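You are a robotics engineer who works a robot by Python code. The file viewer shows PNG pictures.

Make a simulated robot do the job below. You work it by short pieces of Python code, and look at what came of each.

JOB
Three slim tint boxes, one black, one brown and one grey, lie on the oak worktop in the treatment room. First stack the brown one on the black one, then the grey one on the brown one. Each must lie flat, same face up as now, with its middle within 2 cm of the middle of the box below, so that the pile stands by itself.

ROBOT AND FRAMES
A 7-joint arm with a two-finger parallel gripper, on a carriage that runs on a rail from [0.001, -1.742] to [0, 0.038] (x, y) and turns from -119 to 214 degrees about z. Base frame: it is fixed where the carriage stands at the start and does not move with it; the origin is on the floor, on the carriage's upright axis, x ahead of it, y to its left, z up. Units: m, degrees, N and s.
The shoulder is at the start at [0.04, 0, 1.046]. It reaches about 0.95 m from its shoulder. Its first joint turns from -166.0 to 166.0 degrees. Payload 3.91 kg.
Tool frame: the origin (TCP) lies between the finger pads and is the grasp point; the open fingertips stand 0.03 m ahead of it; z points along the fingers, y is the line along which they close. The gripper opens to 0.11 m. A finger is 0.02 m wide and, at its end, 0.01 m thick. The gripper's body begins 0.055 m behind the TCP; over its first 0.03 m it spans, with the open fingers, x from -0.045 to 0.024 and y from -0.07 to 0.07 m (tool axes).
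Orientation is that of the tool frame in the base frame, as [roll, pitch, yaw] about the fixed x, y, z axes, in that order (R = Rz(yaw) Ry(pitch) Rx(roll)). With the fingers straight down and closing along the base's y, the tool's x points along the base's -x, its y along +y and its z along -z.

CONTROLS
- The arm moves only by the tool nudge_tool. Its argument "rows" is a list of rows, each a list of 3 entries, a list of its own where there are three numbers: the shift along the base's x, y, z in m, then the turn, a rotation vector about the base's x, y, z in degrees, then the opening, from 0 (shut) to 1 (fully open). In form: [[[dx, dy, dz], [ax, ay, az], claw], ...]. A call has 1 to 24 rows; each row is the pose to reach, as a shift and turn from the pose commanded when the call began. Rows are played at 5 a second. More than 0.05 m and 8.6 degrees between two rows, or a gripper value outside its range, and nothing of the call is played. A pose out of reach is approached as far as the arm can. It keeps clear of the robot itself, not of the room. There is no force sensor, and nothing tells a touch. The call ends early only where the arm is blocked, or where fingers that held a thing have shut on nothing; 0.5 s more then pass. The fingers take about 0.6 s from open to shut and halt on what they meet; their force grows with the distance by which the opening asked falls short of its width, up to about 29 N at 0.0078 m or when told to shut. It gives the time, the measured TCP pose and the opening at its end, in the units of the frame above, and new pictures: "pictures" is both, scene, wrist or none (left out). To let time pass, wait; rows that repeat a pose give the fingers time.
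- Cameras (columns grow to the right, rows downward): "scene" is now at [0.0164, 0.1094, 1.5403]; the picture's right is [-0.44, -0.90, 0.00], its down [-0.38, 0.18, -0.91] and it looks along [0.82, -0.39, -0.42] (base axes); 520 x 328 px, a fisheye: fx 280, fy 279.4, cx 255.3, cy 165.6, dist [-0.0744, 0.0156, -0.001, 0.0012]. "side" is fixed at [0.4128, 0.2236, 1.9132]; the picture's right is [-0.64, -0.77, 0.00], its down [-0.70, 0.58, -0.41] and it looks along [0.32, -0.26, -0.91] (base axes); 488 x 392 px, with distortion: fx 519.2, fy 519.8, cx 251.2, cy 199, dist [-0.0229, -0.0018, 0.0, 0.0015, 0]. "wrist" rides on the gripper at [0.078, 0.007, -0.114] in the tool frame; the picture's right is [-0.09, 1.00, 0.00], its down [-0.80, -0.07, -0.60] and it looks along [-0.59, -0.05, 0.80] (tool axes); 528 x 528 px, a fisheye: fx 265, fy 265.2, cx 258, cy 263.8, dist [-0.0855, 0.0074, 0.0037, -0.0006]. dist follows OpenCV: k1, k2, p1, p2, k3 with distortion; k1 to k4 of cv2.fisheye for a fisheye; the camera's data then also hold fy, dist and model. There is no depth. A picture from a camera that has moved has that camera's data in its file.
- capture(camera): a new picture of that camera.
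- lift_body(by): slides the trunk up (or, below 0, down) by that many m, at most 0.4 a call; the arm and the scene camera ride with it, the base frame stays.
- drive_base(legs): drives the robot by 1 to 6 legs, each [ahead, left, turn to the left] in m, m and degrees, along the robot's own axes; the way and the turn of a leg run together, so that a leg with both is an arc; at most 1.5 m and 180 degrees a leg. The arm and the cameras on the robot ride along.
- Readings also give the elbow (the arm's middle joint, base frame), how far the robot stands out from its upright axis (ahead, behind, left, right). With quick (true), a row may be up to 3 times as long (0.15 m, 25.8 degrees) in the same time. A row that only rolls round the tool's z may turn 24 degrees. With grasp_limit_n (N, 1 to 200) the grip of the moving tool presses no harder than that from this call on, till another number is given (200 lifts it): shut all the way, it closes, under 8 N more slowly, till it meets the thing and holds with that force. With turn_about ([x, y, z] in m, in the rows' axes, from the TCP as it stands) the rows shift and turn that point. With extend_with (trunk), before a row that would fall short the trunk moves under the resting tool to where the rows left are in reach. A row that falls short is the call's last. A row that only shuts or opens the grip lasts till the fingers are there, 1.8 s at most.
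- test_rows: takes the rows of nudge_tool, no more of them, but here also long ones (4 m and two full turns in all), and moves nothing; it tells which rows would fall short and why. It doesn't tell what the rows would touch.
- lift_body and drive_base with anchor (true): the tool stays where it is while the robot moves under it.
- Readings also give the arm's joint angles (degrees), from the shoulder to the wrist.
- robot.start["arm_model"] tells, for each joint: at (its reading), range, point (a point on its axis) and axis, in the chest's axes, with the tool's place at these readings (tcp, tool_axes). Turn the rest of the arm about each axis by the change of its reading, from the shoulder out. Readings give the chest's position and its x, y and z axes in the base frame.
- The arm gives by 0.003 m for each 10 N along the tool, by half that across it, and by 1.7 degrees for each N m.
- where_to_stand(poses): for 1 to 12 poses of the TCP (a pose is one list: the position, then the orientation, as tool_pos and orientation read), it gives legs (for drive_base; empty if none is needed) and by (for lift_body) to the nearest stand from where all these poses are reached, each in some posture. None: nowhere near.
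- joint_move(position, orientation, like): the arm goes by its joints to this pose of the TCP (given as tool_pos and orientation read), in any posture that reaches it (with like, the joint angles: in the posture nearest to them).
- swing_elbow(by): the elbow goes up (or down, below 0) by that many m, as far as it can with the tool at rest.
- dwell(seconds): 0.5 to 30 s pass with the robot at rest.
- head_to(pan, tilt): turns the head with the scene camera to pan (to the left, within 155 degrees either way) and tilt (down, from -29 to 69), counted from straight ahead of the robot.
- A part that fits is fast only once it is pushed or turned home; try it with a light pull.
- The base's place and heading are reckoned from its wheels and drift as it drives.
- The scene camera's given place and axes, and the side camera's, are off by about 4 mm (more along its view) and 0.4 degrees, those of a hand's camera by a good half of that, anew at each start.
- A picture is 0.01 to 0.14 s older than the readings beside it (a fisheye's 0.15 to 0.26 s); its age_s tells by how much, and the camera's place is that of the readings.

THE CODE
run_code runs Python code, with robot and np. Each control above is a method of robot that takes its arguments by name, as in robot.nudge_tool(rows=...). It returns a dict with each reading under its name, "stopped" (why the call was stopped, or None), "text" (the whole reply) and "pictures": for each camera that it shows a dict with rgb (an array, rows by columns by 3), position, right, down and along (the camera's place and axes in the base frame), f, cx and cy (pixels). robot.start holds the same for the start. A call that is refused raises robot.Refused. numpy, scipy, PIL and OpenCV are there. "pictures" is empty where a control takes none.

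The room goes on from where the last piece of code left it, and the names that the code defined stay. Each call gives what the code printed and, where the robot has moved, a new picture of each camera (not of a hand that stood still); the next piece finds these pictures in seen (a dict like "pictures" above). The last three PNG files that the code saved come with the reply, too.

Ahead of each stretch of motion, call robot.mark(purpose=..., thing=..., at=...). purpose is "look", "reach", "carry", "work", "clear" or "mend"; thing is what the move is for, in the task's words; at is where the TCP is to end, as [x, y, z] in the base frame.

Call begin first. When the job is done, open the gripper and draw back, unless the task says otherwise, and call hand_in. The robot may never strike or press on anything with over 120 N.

Request:
begin()

```text
The code runs in /workdir/runs/start0.
t: 0.0
tool_pos: [0.1589, -0.4083, 1.1794]
orientation: [180.0, -0.1, 179.9]
finger_gap: 0.11
joint angles: [21.5, 7.3, -57.4, 97.9, 6.3, 78.2, -80.0]
elbow: [0.0904, -0.0522, 1.4199]
trunk travel left (down, up): [-0.491, 0.099]
robot x, y, heading: [0.0004, -0.0015, -0.1]
stands out: [0.209, 0.209, 0.249, 1.952]
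chest position: [0.0004, 0.0, 1.0468]
chest axes: [[1.0, 0.0, 0.0], [0.0, 1.0, 0.0], [0.0, 0.0, 1.0]]
head pan, tilt: [-25.8, 25.0]
at 0 s; pictures: scene, wrist, side
```

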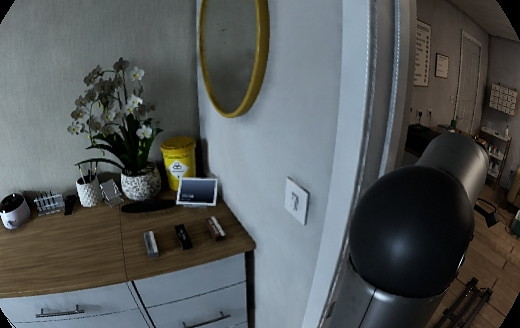

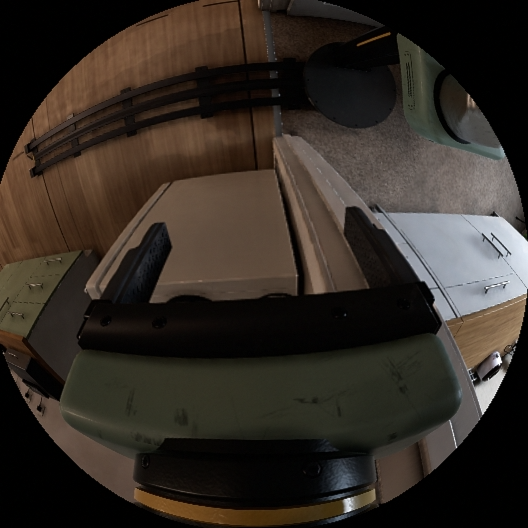

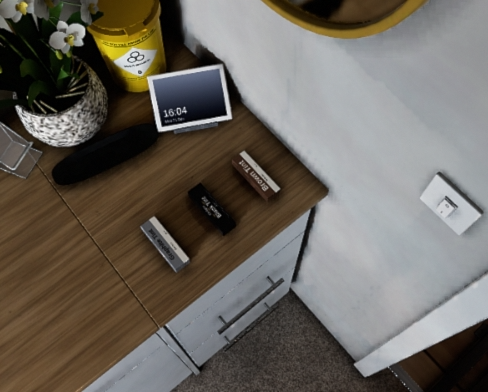

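```python
import cv2, pprint
from PIL import Image
S=robot.start
for k,v in S.items():
    if k!='pictures': print(k, v)
for c,p in S['pictures'].items():
    print(c,{k:v for k,v in p.items() if k!='rgb'})
def save(rgb,name,box=None,s=3):
    im=Image.fromarray(rgb)
    if box: im=im.crop(box)
    im=im.resize((int(im.width*s),int(im.height*s)),Image.BICUBIC); im.save(name)
save(S['pictures']['scene']['rgb'],'a.png',None,3)
save(S['pictures']['side']['rgb'],'b.png',None,3)
save(S['pictures']['wrist']['rgb'],'c.png',None,2)
```

```text
stopped None
text t: 0.0
tool_pos: [0.1589, -0.4083, 1.1794]
orientation: [180.0, -0.1, 179.9]
finger_gap: 0.11
joint angles: [21.5, 7.3, -57.4, 97.9, 6.3, 78.2, -80.0]
elbow: [0.0904, -0.0522, 1.4199]
trunk travel left (down, up): [-0.491, 0.099]
robot x, y, heading: [0.0004, -0.0015, -0.1]
stands out: [0.209, 0.209, 0.249, 1.952]
chest position: [0.0004, 0.0, 1.0468]
chest axes: [[1.0, 0.0, 0.0], [0.0, 1.0, 0.0], [0.0, 0.0, 1.0]]
head pan, tilt: [-25.8, 25.0]
t 0.0
tool_pos [0.1589, -0.4083, 1.1794]
orientation [180.0, -0.1, 179.9]
finger_gap 0.11
joint angles [21.5, 7.3, -57.4, 97.9, 6.3, 78.2, -80.0]
elbow [0.0904, -0.0522, 1.4199]
trunk travel left (down, up) [-0.491, 0.099]
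robot x, y, heading [0.0004, -0.0015, -0.1]
stands out [0.209, 0.209, 0.249, 1.952]
chest position [0.0004, 0.0, 1.0468]
chest axes [[1.0, 0.0, 0.0], [0.0, 1.0, 0.0], [0.0, 0.0, 1.0]]
head pan, tilt [-25.8, 25.0]
arm_model {'at': [21.55, 7.27, -57.38, 97.92, 6.3, 78.24, -79.96], 'range': [[-164.0, 164.0], [-84.0, 118.0], [-147.0, 147.0], [2.0, 147.0], [-164.0, 164.0], [-115.0, 115.0], [-172.0, 172.0]], 'point': [[0.04, 0.0, -0.16], [0.04, 0.0, 0.0], [0.0534, -0.0053, 0.1131], [0.0919, -0.0547, 0.3744], [0.1168, -0.1726, 0.3876], [0.1585, -0.4086, 0.3376], [0.1585, -0.4086, 0.2676]], 'axis': [[0.0, 0.0, -1.0], [0.3673, 0.9301, 0.0], [0.1177, -0.0465, 0.992], [0.9751, 0.1946, -0.1066], [0.1701, -0.964, -0.2042], [0.9848, 0.1736, 0.0008], [0.0008, 0.0005, -1.0]], 'slides': [False, False, False, False, False, False, False], 'tcp': [0.1586, -0.4085, 0.1326], 'tool_axes': [[-1.0, 0.0008, -0.0008], [0.0008, 1.0, 0.0005], [0.0008, 0.0005, -1.0]]}
scene {'position': array([0.0164, 0.1094, 1.5403]), 'right': array([-0.4356, -0.9001,  0.    ]), 'down': array([-0.3802,  0.184 , -0.9064]), 'along': array([ 0.8159, -0.3948, -0.4223]), 'f': 280.0, 'cx': 255.3, 'cy': 165.6, 'fy': 279.4, 'dist': array([-0.0744,  0.0156, -0.001 ,  0.0012]), 'model': 'fisheye', 'age_s': 0.228}
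wrist {'position': array([ 0.0824, -0.4021,  1.2934]), 'right': array([8.930e-02, 9.961e-01, 3.000e-04]), 'down': array([ 0.8002, -0.0719,  0.5954]), 'along': array([ 0.5931, -0.053 , -0.8035]), 'f': 265.0, 'cx': 258.0, 'cy': 263.8, 'fy': 265.2, 'dist': array([-0.0855,  0.0074,  0.0037, -0.0006]), 'model': 'fisheye', 'age_s': 0.179}
side {'position': array([0.4128, 0.2236, 1.9132]), 'right': array([-0.6398, -0.7685,  0.    ]), 'down': array([-0.7003,  0.583 , -0.412 ]), 'along': array([ 0.3167, -0.2636, -0.9112]), 'f': 519.2, 'cx': 251.2, 'cy': 199.0, 'fy': 519.8, 'dist': array([-0.0229, -0.0018,  0.    ,  0.0015,  0.    ]), 'model': 'radial', 'age_s': 0.016}
at 0 s; pictures: a.png, b.png, c.png
```

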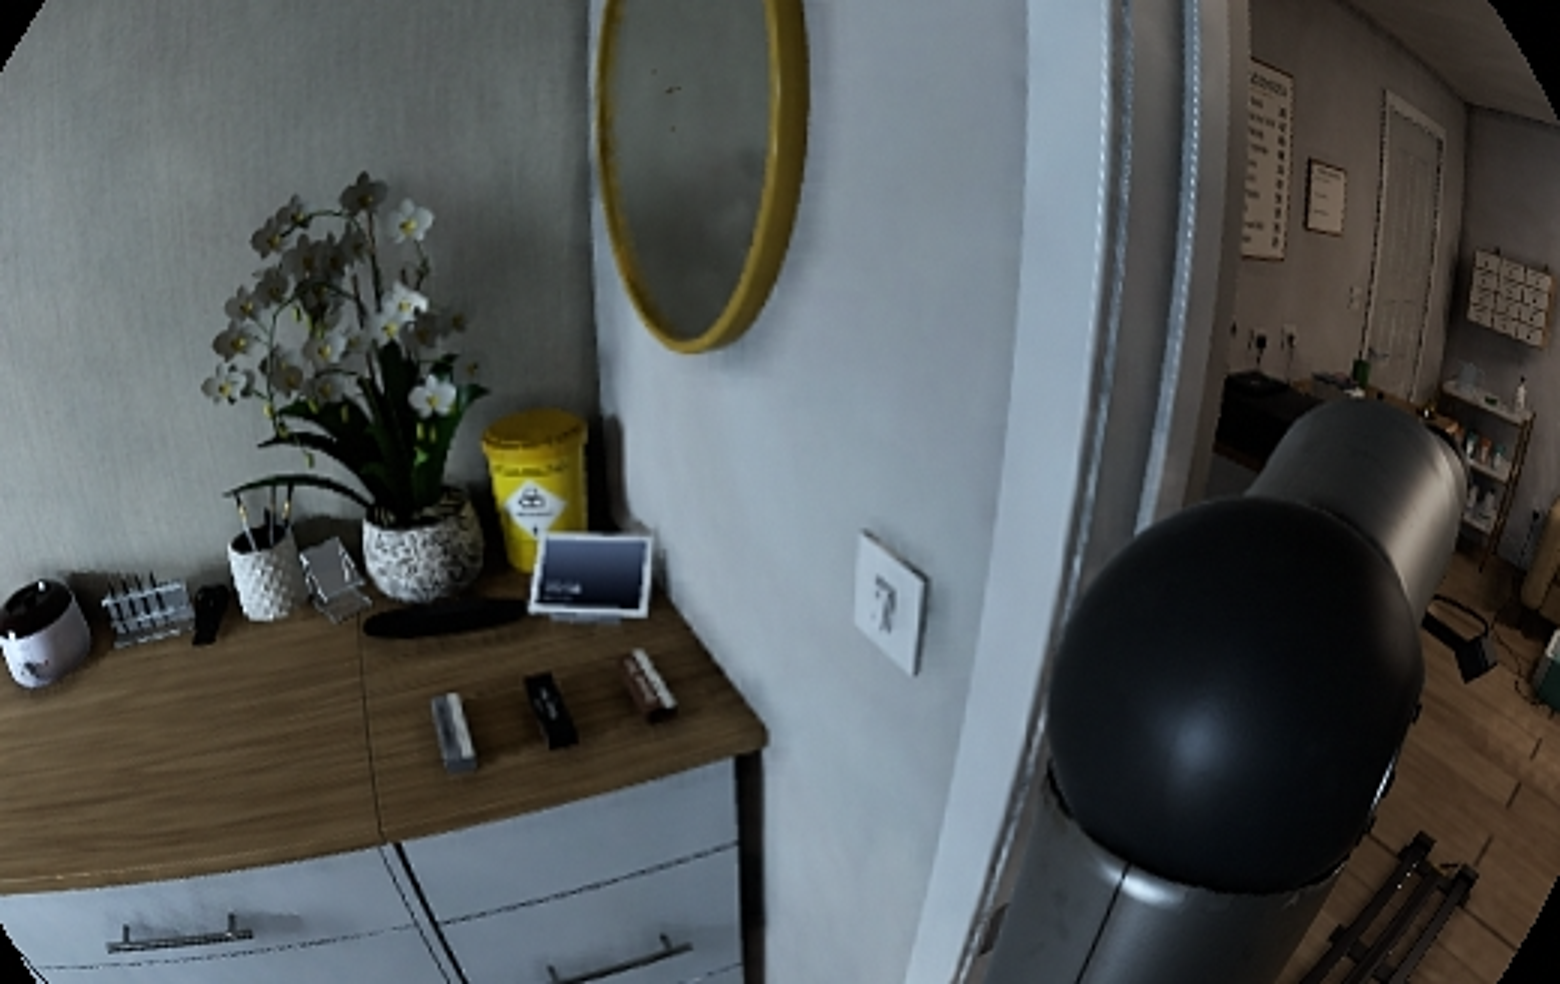

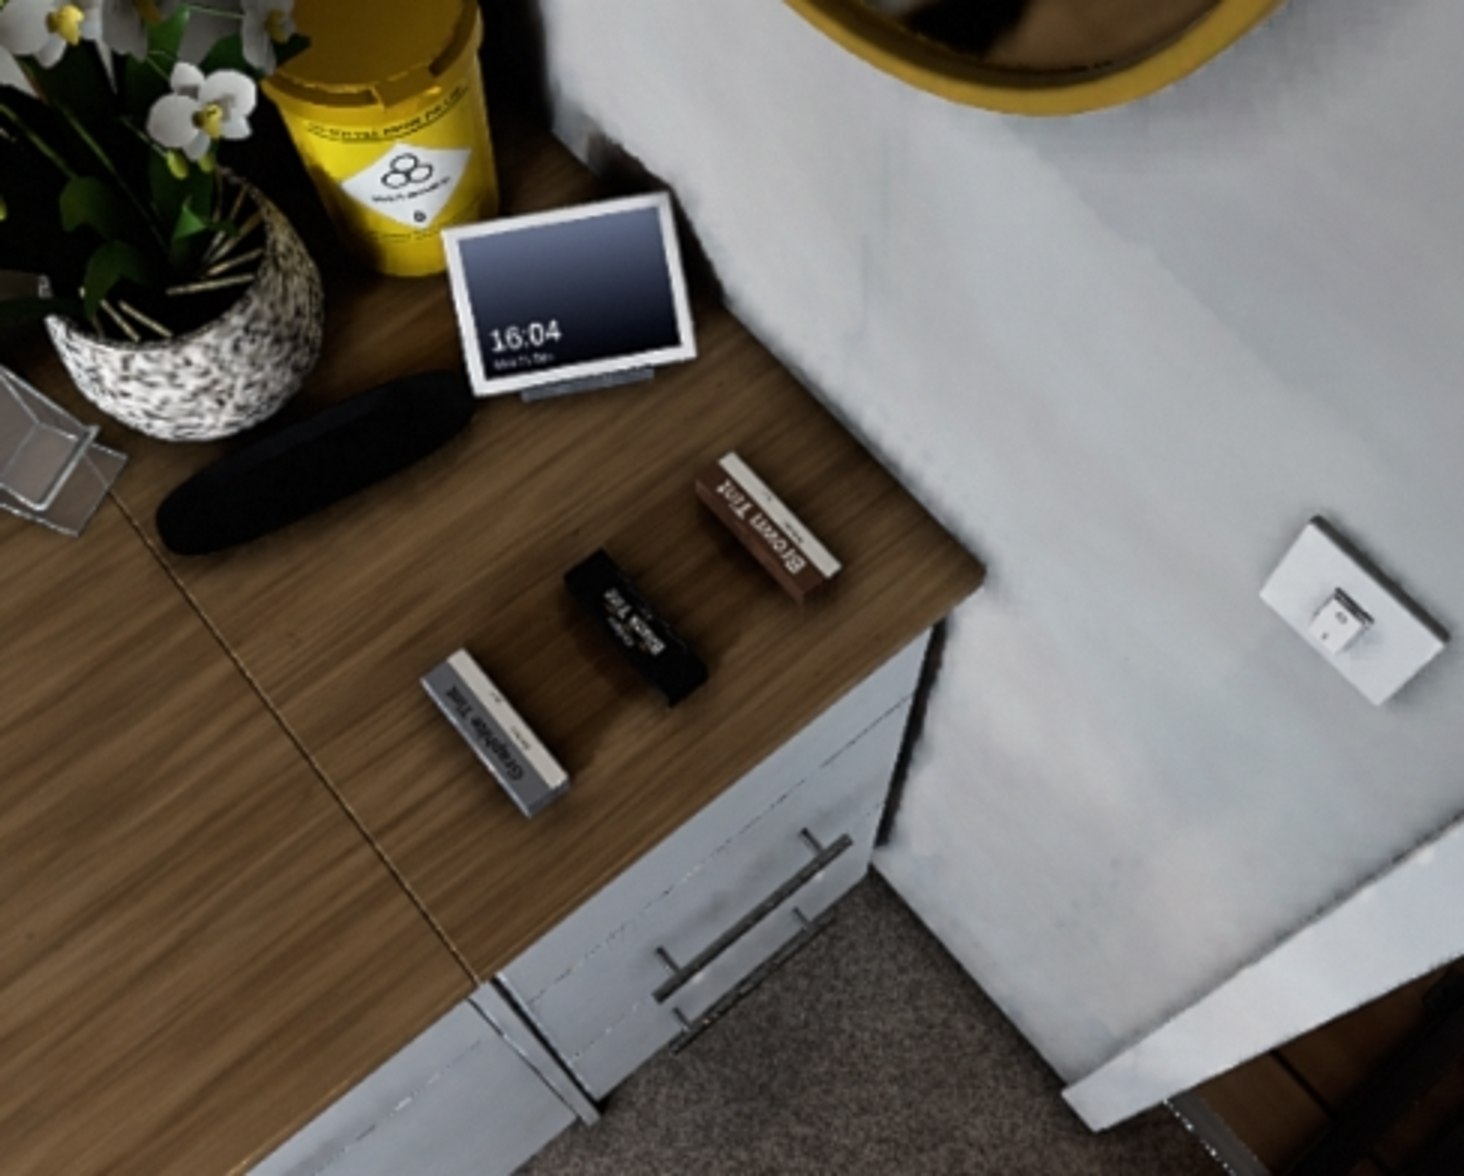

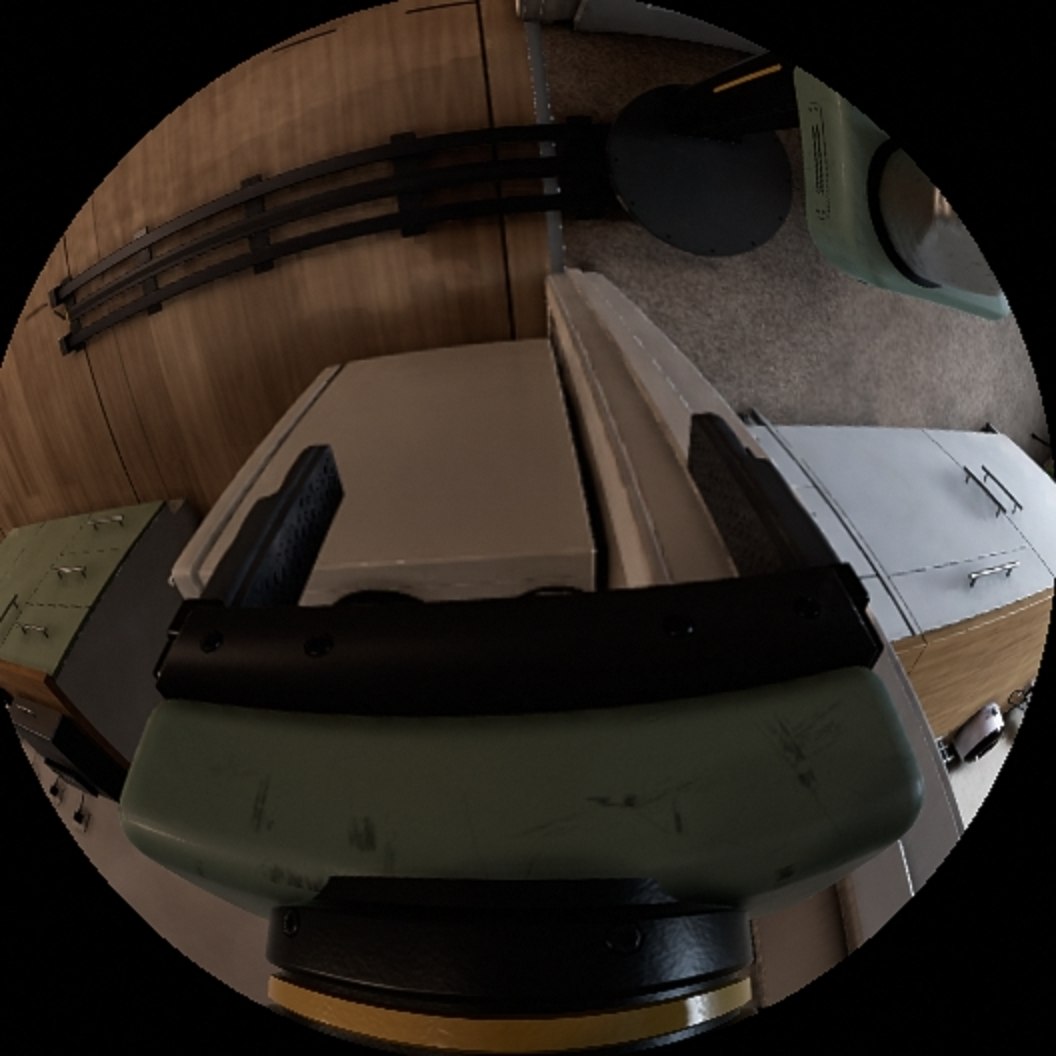

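```python
P0=S['pictures']
def KD(p):
    return np.array([[p['f'],0,p['cx']],[0,p.get('fy',p['f']),p['cy']],[0,0,1.]]), np.array(p['dist'],float)
def RM(p): return np.array([p['right'],p['down'],p['along']]).T
def ray(p,uv):
    K,D=KD(p); a=np.array(uv,float).reshape(-1,1,2)
    n=cv2.fisheye.undistortPoints(a,K,D) if p['model']=='fisheye' else cv2.undistortPoints(a,K,D)
    d=RM(p)@np.array([n[0,0,0],n[0,0,1],1.]); return np.array(p['position']),d/np.linalg.norm(d)
def proj(p,X):
    K,D=KD(p); X=np.array(X,float).reshape(-1,3); c=(X-p['position'])@RM(p)
    if p['model']=='fisheye':
        r=np.hypot(c[:,0],c[:,1]); th=np.arctan2(r,c[:,2]); td=th*(1+D[0]*th**2+D[1]*th**4+D[2]*th**6+D[3]*th**8)
        return np.c_[K[0,0]*td*c[:,0]/r+K[0,2],K[1,1]*td*c[:,1]/r+K[1,2]]
    return cv2.projectPoints(c,np.zeros(3),np.zeros(3),K,D)[0].reshape(-1,2)
def onz(p,uv,z):
    o,d=ray(p,uv); return o+d*(z-o[2])/d[2]
def tri(*obs):
    A=np.zeros((3,3));b=np.zeros(3);rs=[]
    for p,uv in obs:
        o,d=ray(p,uv);M=np.eye(3)-np.outer(d,d);A+=M;b+=M@o;rs.append((M,o))
    X=np.linalg.solve(A,b); return X.round(4),[round(np.linalg.norm(M@(X-o)),4) for M,o in rs]
def crop(rgb,name,box,s=8,gam=1.0):
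    a=(255*(rgb/255.)**gam).astype(np.uint8)
    im=Image.fromarray(a).crop(box); im=im.resize((im.width*s,im.height*s),Image.BICUBIC); im.save(name)
crop(P0['scene']['rgb'],'a.png',(130,195,270,285),10,0.6)
crop(P0['side']['rgb'],'b.png',(130,135,300,285),8,0.6)
np.set_printoptions(precision=4,suppress=True)
f3=lambda u,v:((u+.5)/3-.5,(v+.5)/3-.5)
sc,sd,wr=P0['scene'],P0['side'],P0['wrist']
for n,a,b in [('corner',(766,733),(985,570)),('switch tl',(863,531),(1314,517)),('switch br',(915,674),(1378,704)),('tab TL',(545,534),(443,232)),('tab TR',(652,536),(668,193)),('tab BR',(647,615),(695,356)),('tab BL',(529,612),(476,396)),('seam',(381,838),(476,978)),('mirror bottom',(690,352),(1050,113))]:
    print(n,tri((sc,f3(*a)),(sd,f3(*b))))
```

```text
corner (array([ 0.6756, -0.2094,  0.901 ]), [np.float64(0.0011), np.float64(0.0011)])
switch tl (array([ 0.5055, -0.209 ,  1.2411]), [np.float64(0.0016), np.float64(0.0016)])
switch br (array([ 0.4221, -0.2091,  1.1556]), [np.float64(0.0031), np.float64(0.0031)])
tab TL (array([ 1.1034, -0.0569,  0.9918]), [np.float64(0.0015), np.float64(0.0015)])
tab TR (array([ 1.0213, -0.1988,  0.9977]), [np.float64(0.0015), np.float64(0.0015)])
tab BR (array([ 0.938 , -0.1559,  0.9245]), [np.float64(0.0006), np.float64(0.0006)])
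tab BL (array([ 1.0158, -0.0076,  0.9223]), [np.float64(0.0015), np.float64(0.0015)])
seam (array([0.6745, 0.2451, 0.8916]), [np.float64(0.0048), np.float64(0.0048)])
mirror bottom (array([ 0.7034, -0.1671,  1.3572]), [np.float64(0.0237), np.float64(0.0237)])
at 0 s; pictures: a.png, b.png
```

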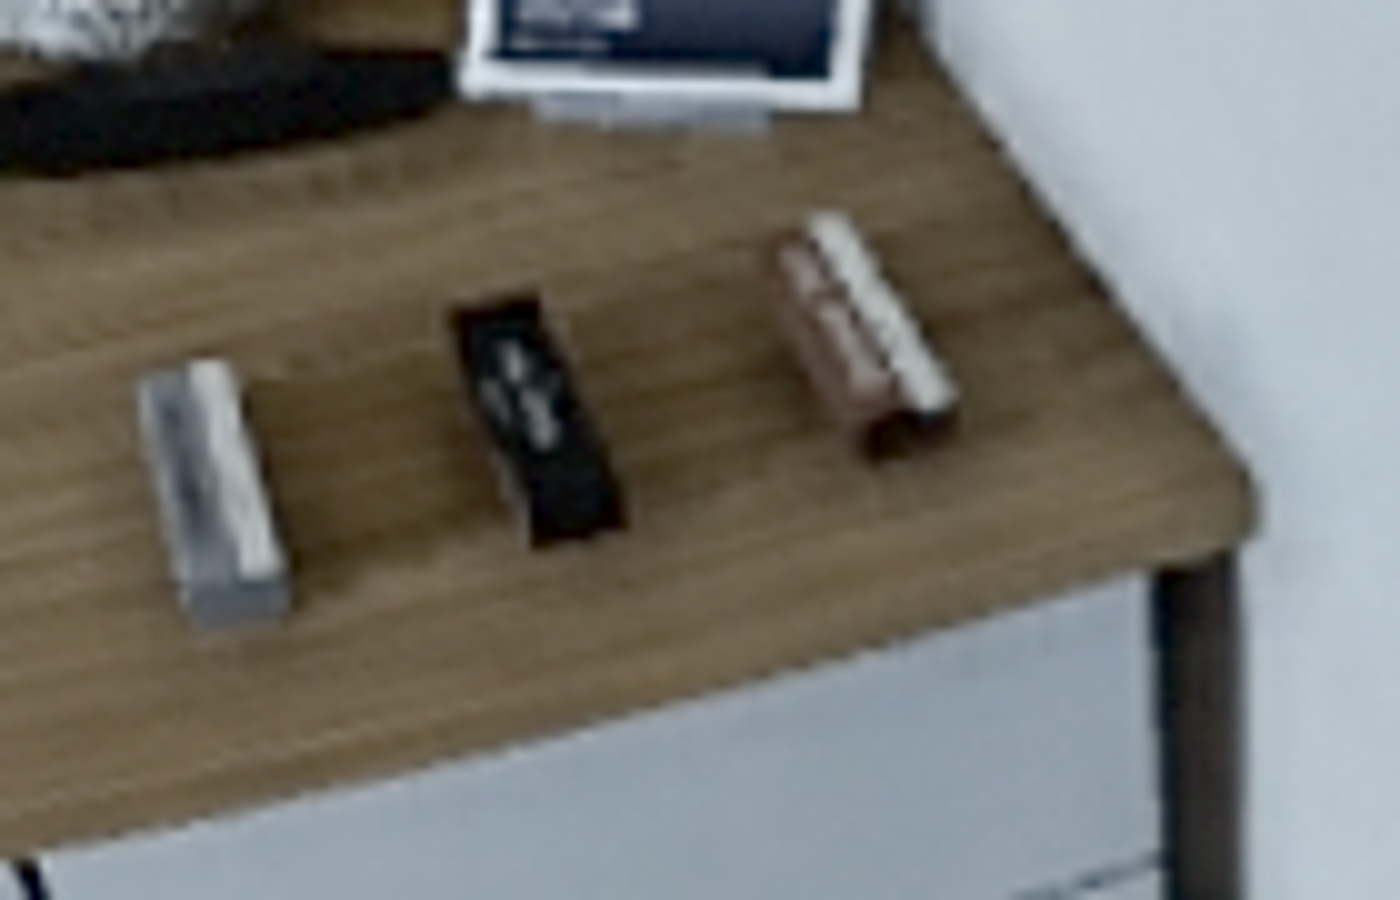

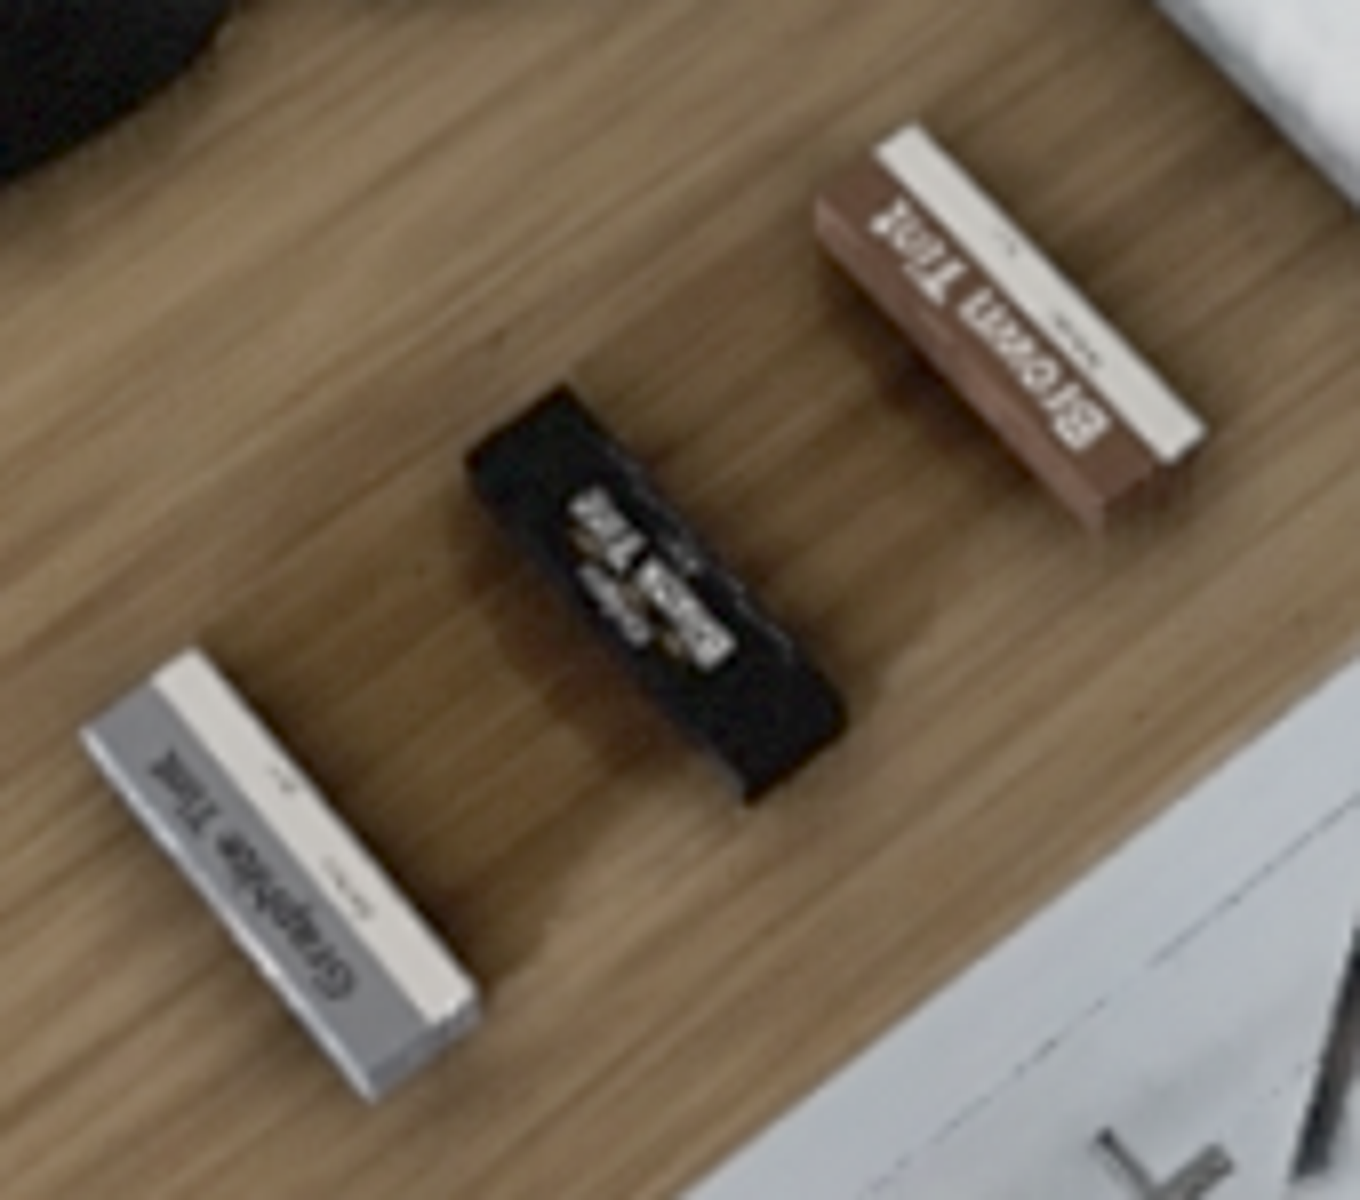

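```python
fa=lambda u,v:(130+(u+.5)/10-.5,195+(v+.5)/10-.5)
fb=lambda u,v:(130+(u+.5)/8-.5,135+(v+.5)/8-.5)
C={'grey':[((137,378),(80,728)),((228,358),(192,645)),((287,570),(478,990)),((187,590),(366,1076))],
'black':[((448,305),(463,460)),((538,288),(565,380)),((622,492),(848,700)),((530,512),(745,775))],
'brown':[((768,235),(815,197)),((842,210),(915,122)),((960,402),(1208,430)),((865,425),(1102,505))]}
for n,l in C.items():
    print(n)
    for a,b in l: print(tri((sc,fa(*a)),(sd,fb(*b))), onz(sd,fb(*b),0.925))
print('bottom',tri((sc,fa(192,630)),(sd,fb(372,1105))),tri((sc,fa(290,612)),(sd,fb(485,1020))),tri((sc,fa(533,550)),(sd,fb(750,805))))
f2=lambda u,v:((u+.5)/2-.5,(v+.5)/2-.5)
for uv in [(549,275),(566,270),(598,273),(549,338),(345,365),(545,22),(575,25),(750,412)]:
    print(uv,onz(wr,f2(*uv),0))
for uv in [(1062,1090),(1097,1130),(1165,1100),(872,865)]:
    print(uv,onz(sd,f3(*uv),0))
for uv in [(1027,100),(1010,400),(930,850),(1113,100),(1095,400),(1135,100),(1185,100),(1205,100),(1250,100),(1220,400)]:
    o,d=ray(sc,f3(*uv)); print(uv,[(o+d*(y-o[1])/d[1]).round(3) for y in (-0.2,-0.27,-0.35)])
crop(wr['rgb'],'a.png',(60,100,420,320),4,0.6)
```

```text
grey
(array([0.8531, 0.1535, 0.9319]), [np.float64(0.0017), np.float64(0.0017)]) [0.8566 0.1513 0.925 ]
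(array([0.8537, 0.118 , 0.9317]), [np.float64(0.0014), np.float64(0.0014)]) [0.857 0.116 0.925]
(array([0.7346, 0.1166, 0.9274]), [np.float64(0.0013), np.float64(0.0013)]) [0.7357 0.115  0.925 ]
(array([0.734 , 0.1516, 0.9289]), [np.float64(0.0018), np.float64(0.0018)]) [0.7356 0.1496 0.925 ]
black
(array([0.849 , 0.0332, 0.9367]), [np.float64(0.0004), np.float64(0.0004)]) [0.8544 0.0306 0.925 ]
(array([ 0.8521, -0.0019,  0.933 ]), [np.float64(0.0005), np.float64(0.0005)]) [ 0.8558 -0.0043  0.925 ]
(array([ 0.7366, -0.003 ,  0.9255]), [np.float64(0.0014), np.float64(0.0014)]) [ 0.737  -0.0045  0.925 ]
(array([0.7373, 0.0299, 0.9258]), [np.float64(0.0012), np.float64(0.0012)]) [0.7378 0.0285 0.925 ]
brown
(array([ 0.8541, -0.0903,  0.9302]), [np.float64(0.002), np.float64(0.002)]) [ 0.8562 -0.0898  0.925 ]
(array([ 0.8522, -0.1216,  0.9355]), [np.float64(0.0), np.float64(0.0)]) [ 0.8569 -0.1254  0.925 ]
(array([ 0.7346, -0.1243,  0.9281]), [np.float64(0.0002), np.float64(0.0002)]) [ 0.7356 -0.1256  0.925 ]
(array([ 0.7362, -0.0895,  0.9277]), [np.float64(0.0002), np.float64(0.0002)]) [ 0.737  -0.0901  0.925 ]
bottom (array([0.7323, 0.154 , 0.9126]), [np.float64(0.002), np.float64(0.002)]) (array([0.7324, 0.1189, 0.9109]), [np.float64(0.0021), np.float64(0.0021)]) (array([0.7349, 0.0315, 0.9111]), [np.float64(0.0016), np.float64(0.0016)])
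(549, 275) [ 0.2844 -0.3408  0.    ]
(566, 270) [ 0.2735 -0.2986  0.    ]
(598, 273) [ 0.2844 -0.2204  0.    ]
(549, 338) [ 0.4529 -0.3531  0.    ]
(345, 365) [ 0.459  -0.8935  0.    ]
(545, 22) [-0.4562 -0.2851  0.    ]
(575, 25) [-0.4449 -0.2136  0.    ]
(750, 412) [0.684  0.2179 0.    ]
(1062, 1090) [ 0.3553 -0.2009  0.    ]
(1097, 1130) [ 0.2966 -0.2007  0.    ]
(1165, 1100) [ 0.2691 -0.2862  0.    ]
(872, 865) [ 0.7022 -0.2083  0.    ]
(1027, 100) [array([ 0.345, -0.2  ,  1.569]), array([ 0.419, -0.27 ,  1.575]), array([ 0.504, -0.35 ,  1.583])]
(1010, 400) [array([ 0.345, -0.2  ,  1.4  ]), array([ 0.419, -0.27 ,  1.368]), array([ 0.504, -0.35 ,  1.332])]
(930, 850) [array([ 0.354, -0.2  ,  1.022]), array([ 0.43 , -0.27 ,  0.905]), array([ 0.518, -0.35 ,  0.771])]
(1113, 100) [array([ 0.284, -0.2  ,  1.571]), array([ 0.344, -0.27 ,  1.578]), array([ 0.413, -0.35 ,  1.586])]
(1095, 400) [array([ 0.281, -0.2  ,  1.42 ]), array([ 0.341, -0.27 ,  1.393]), array([ 0.41 , -0.35 ,  1.362])]
(1135, 100) [array([ 0.27 , -0.2  ,  1.572]), array([ 0.327, -0.27 ,  1.579]), array([ 0.393, -0.35 ,  1.588])]
(1185, 100) [array([ 0.24 , -0.2  ,  1.574]), array([ 0.29 , -0.27 ,  1.582]), array([ 0.348, -0.35 ,  1.591])]
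(1205, 100) [array([ 0.229, -0.2  ,  1.575]), array([ 0.277, -0.27 ,  1.583]), array([ 0.332, -0.35 ,  1.592])]
(1250, 100) [array([ 0.204, -0.2  ,  1.578]), array([ 0.247, -0.27 ,  1.586]), array([ 0.295, -0.35 ,  1.596])]
(1220, 400) [array([ 0.206, -0.2  ,  1.445]), array([ 0.248, -0.27 ,  1.423]), array([ 0.297, -0.35 ,  1.399])]
at 0 s; pictures: a.png
```

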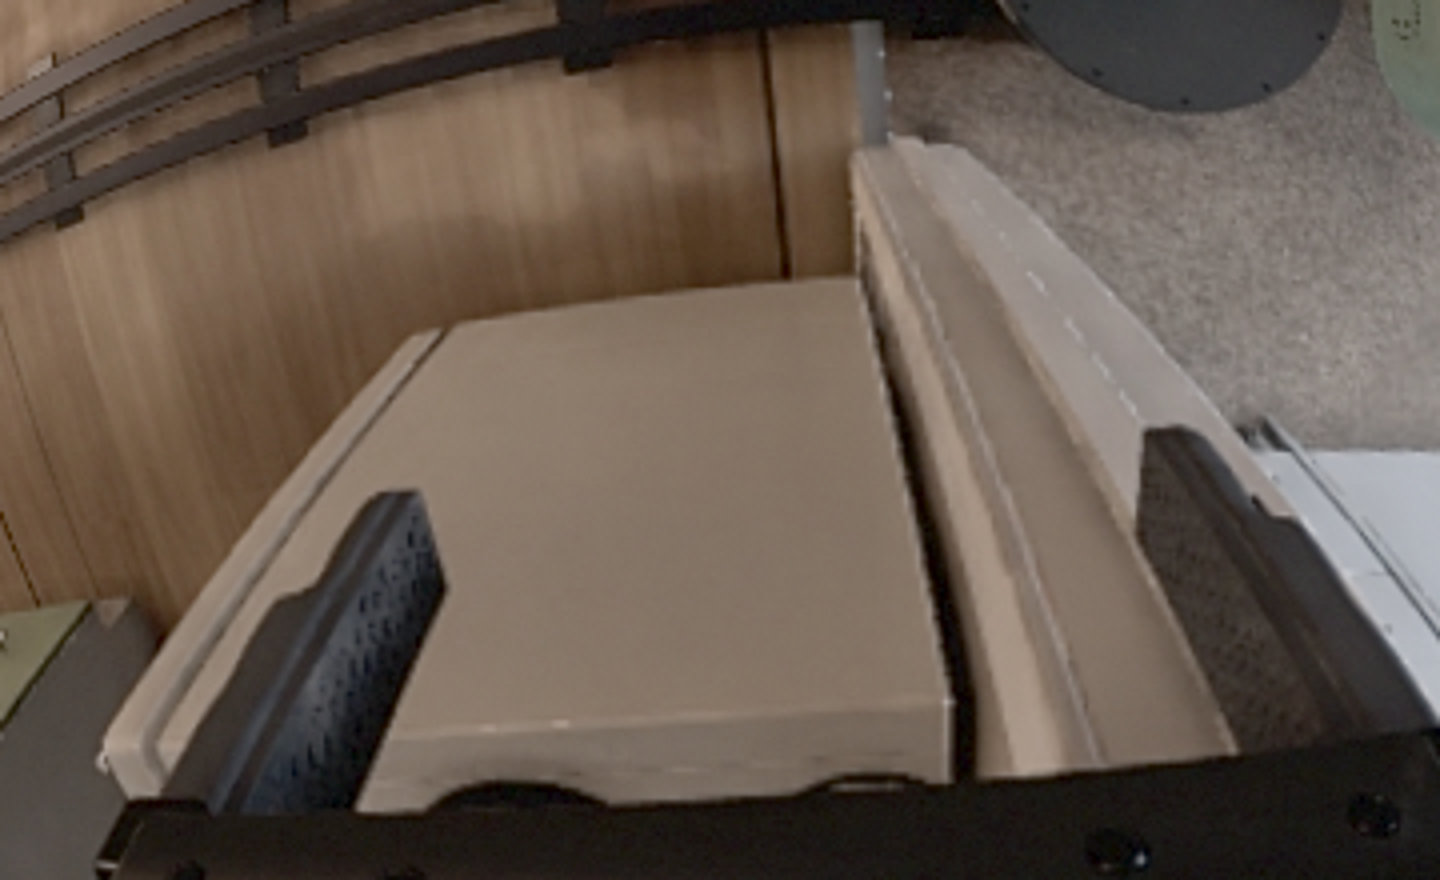

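```python
from scipy.spatial.transform import Rotation as Ro, Slerp
def Rof(o): return Ro.from_euler('xyz',o,degrees=True)
R0=Rof(S['orientation']); p0=np.array(S['tool_pos'])
for uv in [(122,810),(922,790),(160,705),(870,670),(160,665),(880,645),(270,980),(750,980),(330,447),(692,415)]:
    o,d=ray(wr,f2(*uv)); o=R0.inv().apply(o-p0); d=R0.inv().apply(d)
    print(uv,[(o+d*(x-o[0])/d[0]).round(3) for x in (0.03,0.02,0.01)])
def Rtool(tilt,yaw=0): return Ro.from_euler('z',yaw,degrees=True)*Ro.from_euler('y',-tilt,degrees=True)*Rof([180,0,180])
print(Rtool(20).as_matrix(),Rtool(20).as_euler('xyz',degrees=True))
for t in (0,10,15,20,25):
    e=list(Rtool(t).as_euler('xyz',degrees=True))
    r=robot.where_to_stand(poses=[[0.79,y,z]+e for y in (-0.107,0.135) for z in (0.94,1.03)])
    print(t,r['text'])
def rowsof(wps,p,R): return [[list(map(float,np.array(w[0])-p)),list(map(float,(w[1]*R.inv()).as_rotvec(degrees=True))),float(w[2])] for w in wps]
wps=[([0.15,-0.25,1.18],Rtool(0),1),([0.19,-0.13,1.18],Rtool(0),1),([0.3,-0.06,1.18],Rtool(0),1),([0.5,-0.06,1.13],Rtool(15),1),([0.75,-0.107,1.03],Rtool(20),1)]
r=robot.test_rows(rows=rowsof(wps,p0,R0)); print(r)
```

```text
(122, 810) [array([ 0.03 , -0.047, -0.103]), array([ 0.02 , -0.058, -0.101]), array([ 0.01 , -0.069, -0.098])]
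(922, 790) [array([ 0.03 ,  0.046, -0.103]), array([ 0.02 ,  0.054, -0.101]), array([ 0.01 ,  0.062, -0.098])]
(160, 705) [array([ 0.03 , -0.047, -0.085]), array([ 0.02 , -0.058, -0.079]), array([ 0.01 , -0.069, -0.073])]
(870, 670) [array([ 0.03 ,  0.045, -0.085]), array([ 0.02 ,  0.053, -0.078]), array([ 0.01 ,  0.062, -0.072])]
(160, 665) [array([ 0.03 , -0.05 , -0.078]), array([ 0.02 , -0.062, -0.071]), array([ 0.01 , -0.075, -0.063])]
(880, 645) [array([ 0.03 ,  0.048, -0.081]), array([ 0.02 ,  0.058, -0.074]), array([ 0.01 ,  0.067, -0.067])]
(270, 980) [array([ 0.03 , -0.021, -0.117]), array([ 0.02 , -0.026, -0.118]), array([ 0.01 , -0.032, -0.119])]
(750, 980) [array([ 0.03 ,  0.022, -0.117]), array([ 0.02 ,  0.025, -0.117]), array([ 0.01 ,  0.028, -0.118])]
(330, 447) [array([ 0.03 , -0.039, -0.016]), array([ 0.02 , -0.048,  0.004]), array([ 0.01 , -0.058,  0.025])]
(692, 415) [array([ 0.03 ,  0.04 , -0.015]), array([0.02 , 0.047, 0.006]), array([0.01 , 0.054, 0.027])]
[[-0.9397  0.      0.342 ]
 [ 0.      1.      0.    ]
 [-0.342   0.     -0.9397]] [180.  20. 180.]
0 legs: None
by: None
10 legs: None
by: None
15 legs: None
by: None
20 legs: None
by: None
25 legs: []
by: 0.0
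{'stopped': None, 'text': 'every row is in reach', 'every row is in reach': '', 'pictures': {}}
at 0 s; pictures: scene, wrist, side
```

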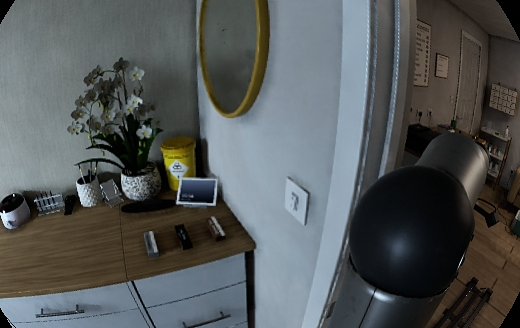

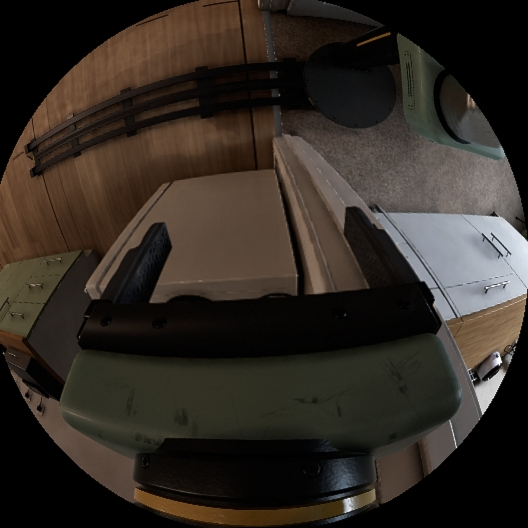

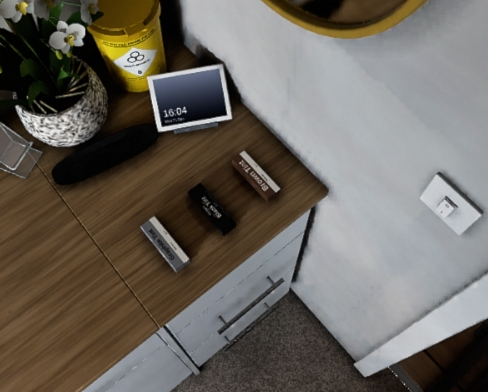

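```python
M=S['arm_model']; chest=np.array(S['chest position'])
def fk(q):
    R=np.eye(3);t=np.zeros(3);pts=[];ax=[]
    for i in range(7):
        p=R@np.array(M['point'][i])+t; a=R@np.array(M['axis'][i]); a/=np.linalg.norm(a)
        pts.append(p+chest);ax.append(a)
        Q=Ro.from_rotvec(a*np.radians(q[i]-M['at'][i])).as_matrix()
        R=Q@R; t=Q@(t-p)+p
    return R@np.array(M['tcp'])+t+chest,Ro.from_matrix(R@np.array(M['tool_axes']).T),np.array(pts),np.array(ax)
def ik(q,p,R):
    q=np.array(q,float)
    for _ in range(60):
        x,Rc,pts,ax=fk(q); e=np.r_[np.array(p)-x,(R*Rc.inv()).as_rotvec()]
        if np.linalg.norm(e)<1e-5:break
        J=np.r_[np.cross(ax,x-pts).T,ax.T]
        q+=np.degrees(J.T@np.linalg.solve(J@J.T+1e-4*np.eye(6),e))*.7
    return q
from scipy.interpolate import CubicSpline, PchipInterpolator
def path(wps,n,ease=True):
    # smooth path through waypoints (pos,Rot,grip)
    P=np.array([w[0] for w in wps],float); Rv=np.array([(w[1]*wps[0][1].inv()).as_rotvec(degrees=True) for w in wps]); G=np.array([w[2] for w in wps],float)
    d=np.maximum(np.linalg.norm(np.diff(P,axis=0),axis=1),np.linalg.norm(np.diff(Rv,axis=0),axis=1)*0.05/8.6); s=np.r_[0,np.cumsum(d)]
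    v=np.ones(n)
    if ease and n>=6: v[0]=v[-1]=.4; v[1]=v[-2]=.75
    u=np.cumsum(v)/v.sum()*s[-1]; u[-1]=s[-1]
    f=PchipInterpolator(s,np.c_[P,Rv,G])(u)
    return [(a[:3],Ro.from_rotvec(a[3:6],degrees=True)*wps[0][1],float(np.clip(a[6],0,1))) for a in f]
wps=[(p0,R0,1),([0.150,-0.27,1.185],Rtool(0,8),1),([0.175,-0.15,1.19],Rtool(0,15),1),([0.29,-0.055,1.185],Rtool(5,15),.9),([0.5,-0.055,1.12],Rtool(18,8),.75),([0.735,-0.095,1.03],Rtool(30),.65)]
pa=path(wps,24)
q=S['joint angles']
for w in pa:
    q=ik(q,w[0],w[1]); x,_,pts,_=fk(q); print(w[0].round(3),q.round(0),'el',pts[3].round(2),pts[4].round(2),'wr',pts[5].round(2))
print(robot.test_rows(rows=rowsof(pa,p0,R0))['text'])
print(robot.test_rows(rows=rowsof(wps[1:]+[([0.785,-0.107,0.94],Rtool(30),1),([0.785,0.014,1.03],Rtool(30),1),([0.785,0.135,1.03],Rtool(30),1),([0.785,0.135,0.94],Rtool(30),1)],p0,R0))['text'])
```

```text
[ 0.156 -0.392  1.18 ] [ 19.   3. -57. 101.   3.  78. -77.] el [ 0.07 -0.04  1.43] [ 0.1  -0.16  1.44] wr [ 0.16 -0.39  1.39]
[ 0.153 -0.362  1.181] [ 15.  -5. -54. 105.  -4.  78. -71.] el [ 0.02 -0.03  1.43] [ 0.07 -0.14  1.44] wr [ 0.15 -0.36  1.39]
[ 0.151 -0.323  1.183] [ 14. -14. -48. 111. -10.  79. -64.] el [-0.03 -0.01  1.42] [ 0.03 -0.12  1.44] wr [ 0.15 -0.32  1.39]
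[ 0.15  -0.283  1.184] [ 14. -21. -41. 116. -14.  81. -58.] el [-0.07  0.    1.41] [-0.   -0.1   1.43] wr [ 0.15 -0.28  1.39]
[ 0.152 -0.243  1.186] [ 15. -26. -34. 120. -15.  83. -54.] el [-0.1   0.02  1.4 ] [-0.02 -0.07  1.42] wr [ 0.15 -0.24  1.39]
[ 0.159 -0.202  1.188] [ 14. -31. -28. 123. -14.  85. -50.] el [-0.12  0.02  1.39] [-0.04 -0.05  1.42] wr [ 0.16 -0.2   1.39]
[ 0.17  -0.164  1.19 ] [ 14. -33. -21. 126. -12.  86. -46.] el [-0.14  0.03  1.38] [-0.04 -0.04  1.41] wr [ 0.17 -0.16  1.39]
[ 0.185 -0.132  1.19 ] [ 13. -34. -16. 127.  -9.  86. -41.] el [-0.14  0.03  1.38] [-0.04 -0.03  1.41] wr [ 0.18 -0.13  1.39]
[ 0.212 -0.098  1.189] [ 12. -33. -10. 127.  -5.  84. -35.] el [-0.13  0.03  1.39] [-0.02 -0.01  1.41] wr [ 0.21 -0.1   1.39]
[ 0.247 -0.07   1.187] [ 11. -29.  -6. 126.  -1.  81. -31.] el [-0.11  0.03  1.4 ] [ 0.   -0.01  1.42] wr [ 0.24 -0.07  1.39]
[ 0.283 -0.055  1.185] [ 10. -25.  -3. 124.   1.  77. -28.] el [-0.09  0.02  1.41] [ 0.03 -0.01  1.43] wr [ 0.27 -0.06  1.39]
[ 0.318 -0.055  1.181] [  9. -21.  -3. 121.   2.  73. -27.] el [-0.06  0.01  1.42] [ 0.06 -0.01  1.43] wr [ 0.3  -0.06  1.38]
[ 0.355 -0.055  1.172] [  9. -16.  -2. 120.   3.  68. -26.] el [-0.03  0.01  1.42] [ 0.09 -0.02  1.43] wr [ 0.32 -0.06  1.37]
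[ 0.394 -0.055  1.159] [  9. -11.  -2. 118.   4.  63. -25.] el [0.01 0.   1.43] [ 0.12 -0.02  1.43] wr [ 0.35 -0.06  1.36]
[ 0.433 -0.055  1.145] [  9.  -6.  -2. 115.   6.  58. -23.] el [ 0.04 -0.    1.43] [ 0.16 -0.02  1.43] wr [ 0.38 -0.06  1.34]
[ 0.472 -0.055  1.13 ] [  8.  -1.  -1. 113.   6.  52. -22.] el [ 0.07 -0.01  1.43] [ 0.19 -0.03  1.42] wr [ 0.42 -0.06  1.33]
[ 0.51  -0.055  1.117] [  8.   4.  -1. 110.   7.  48. -21.] el [ 0.11 -0.01  1.42] [ 0.22 -0.03  1.41] wr [ 0.45 -0.06  1.31]
[ 0.547 -0.057  1.103] [  8.   9.  -1. 106.   8.  45. -20.] el [ 0.14 -0.01  1.42] [ 0.26 -0.03  1.4 ] wr [ 0.48 -0.07  1.3 ]
[ 0.584 -0.061  1.09 ] [  8.  14.  -1. 102.   8.  42. -19.] el [ 0.17 -0.02  1.41] [ 0.29 -0.04  1.39] wr [ 0.51 -0.07  1.28]
[ 0.621 -0.068  1.076] [  8.  20.  -1.  97.   9.  39. -18.] el [ 0.2  -0.02  1.39] [ 0.32 -0.04  1.37] wr [ 0.54 -0.07  1.26]
[ 0.657 -0.075  1.062] [  8.  25.  -1.  92.   9.  37. -17.] el [ 0.23 -0.03  1.38] [ 0.35 -0.05  1.36] wr [ 0.57 -0.08  1.25]
[ 0.694 -0.084  1.047] [  8.  30.  -1.  86.   9.  36. -17.] el [ 0.26 -0.03  1.36] [ 0.38 -0.05  1.34] wr [ 0.6  -0.09  1.23]
[ 0.721 -0.091  1.036] [  8.  35.  -2.  81.  10.  35. -16.] el [ 0.28 -0.04  1.34] [ 0.4  -0.05  1.32] wr [ 0.62 -0.09  1.21]
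[ 0.735 -0.095  1.03 ] [  8.  37.  -2.  79.  10.  35. -16.] el [ 0.3  -0.04  1.33] [ 0.41 -0.06  1.31] wr [ 0.63 -0.09  1.21]
every row is in reach
every row is in reach
at 0 s; pictures: scene, wrist, side
```

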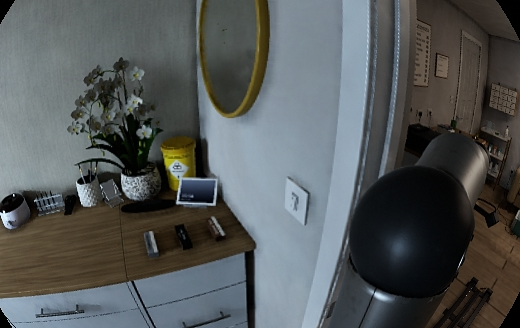

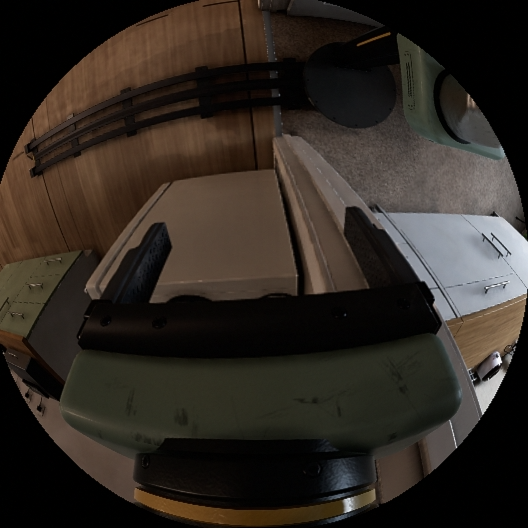

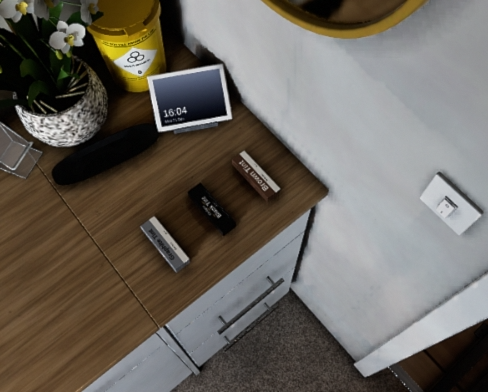

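```python
cmd=[p0.copy(),R0,1.0]
def play(pa,pictures=None,**kw):
    rows=rowsof(pa,cmd[0],cmd[1])
    a=dict(rows=rows,**kw)
    if pictures:a['pictures']=pictures
    r=robot.nudge_tool(**a)
    cmd[:]=[np.array(pa[-1][0],float),pa[-1][1],pa[-1][2]]
    print(r['stopped'],r['text']); return r
wps=[(p0,R0,1),([0.147,-0.27,1.183],Rtool(0),.95),([0.165,-0.14,1.186],Rtool(0),.85),([0.28,-0.045,1.183],Rtool(4),.75),([0.5,-0.055,1.12],Rtool(18),.65),([0.74,-0.105,1.015],Rtool(30),.62)]
pa=path(wps,28)
t=robot.test_rows(rows=rowsof(pa[:22],p0,R0))['text']; print(t)
assert t=='every row is in reach'
robot.mark(purpose='reach',thing='brown tint box',at=[0.785,-0.107,0.94])
r1=play(pa[:22],'wrist')
if r1['stopped'] is None and r1['elbow'][1]>-0.07 and np.linalg.norm(np.array(r1['tool_pos'])-cmd[0])<0.01:
    r2=play(pa[22:],'wrist')
```

```text
every row is in reach
None t: 6.8
tool_pos: [0.5786, -0.0647, 1.0884]
orientation: [179.8, 22.4, -180.0]
finger_gap: 0.0687
joint angles: [134.1, -29.3, 108.4, 103.0, 45.7, 52.3, -42.5]
elbow: [0.2019, 0.1128, 1.37]
joints allow a turn about the tool's z of: [230.0, -150.0]
trunk travel left (down, up): [-0.491, 0.099]
robot x, y, heading: [0.0004, -0.0015, -0.1]
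stands out: [0.6, 0.209, 0.249, 1.952]
chest position: [0.0006, 0.0, 1.0465]
chest axes: [[1.0, 0.0, -0.0002], [0.0, 1.0, 0.0], [0.0002, 0.0, 1.0]]
head pan, tilt: [-25.8, 25.0]
None t: 8.5
tool_pos: [0.7401, -0.105, 1.0133]
orientation: [-180.0, 30.0, -179.9]
finger_gap: 0.0687
joint angles: [156.6, -53.6, 119.0, 77.6, 69.7, 53.4, -49.0]
elbow: [0.3456, 0.0956, 1.2572]
joints allow a turn about the tool's z of: [220.0, -130.0]
trunk travel left (down, up): [-0.491, 0.099]
robot x, y, heading: [0.0004, -0.0015, -0.1]
stands out: [0.764, 0.209, 0.249, 1.952]
chest position: [0.0003, 0.0001, 1.0469]
chest axes: [[1.0, 0.0, 0.0002], [0.0, 1.0, -0.0001], [-0.0002, 0.0001, 1.0]]
head pan, tilt: [-25.8, 25.0]
at 9 s; pictures: scene, wrist, side
```

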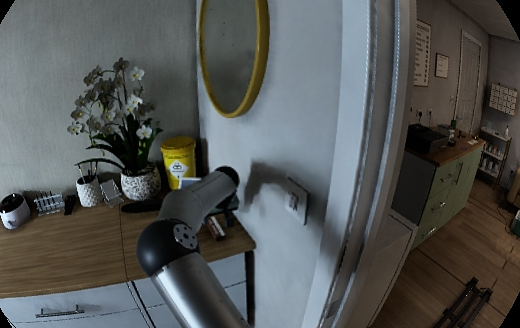

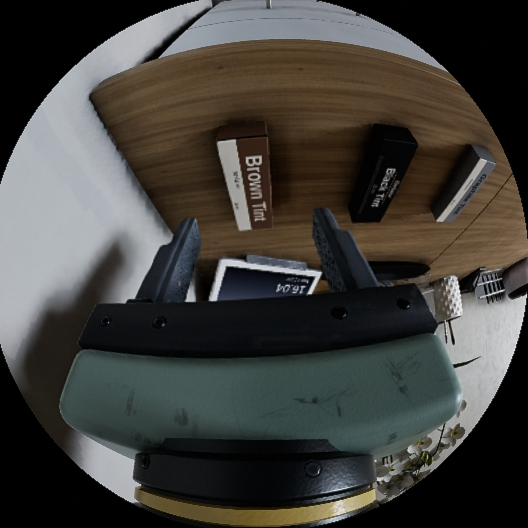

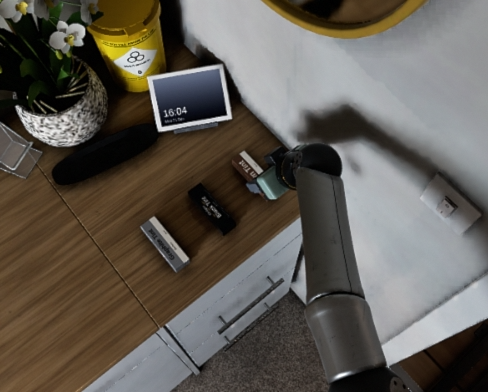

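```python
w1=r1['pictures']['wrist']; w2=seen['wrist']
print({k:v for k,v in w1.items() if k!='rgb'});print({k:v for k,v in w2.items() if k!='rgb'})
crop(w2['rgb'],'a.png',(170,105,350,255),8,0.6)
crop(w2['rgb'],'b.png',(335,105,515,245),8,0.55)
print(proj(w1,[[0.735,-0.125,0.905],[0.855,0.15,0.93]]))
crop(w1['rgb'],'c.png',(200,170,420,290),7,0.6)
```

```text
{'position': array([ 0.4646, -0.0593,  1.1629]), 'right': array([0.0796, 0.9961, 0.036 ]), 'down': array([ 0.5168, -0.0721,  0.853 ]), 'along': array([ 0.8524, -0.0493, -0.5206]), 'f': 265.0, 'cx': 258.0, 'cy': 263.8, 'fy': 265.2, 'dist': array([-0.0855,  0.0074,  0.0037, -0.0006]), 'model': 'fisheye', 'age_s': 0.189}
{'position': array([ 0.6153, -0.0991,  1.0742]), 'right': array([0.0741, 0.9964, 0.0421]), 'down': array([ 0.3974, -0.0683,  0.9151]), 'along': array([ 0.9147, -0.0511, -0.401 ]), 'f': 265.0, 'cx': 258.0, 'cy': 263.8, 'fy': 265.2, 'dist': array([-0.0855,  0.0074,  0.0037, -0.0006]), 'model': 'fisheye', 'age_s': 0.192}
[[220.6548 210.7587]
 [382.798  257.3194]]
at 9 s; pictures: a.png, b.png, c.png
```

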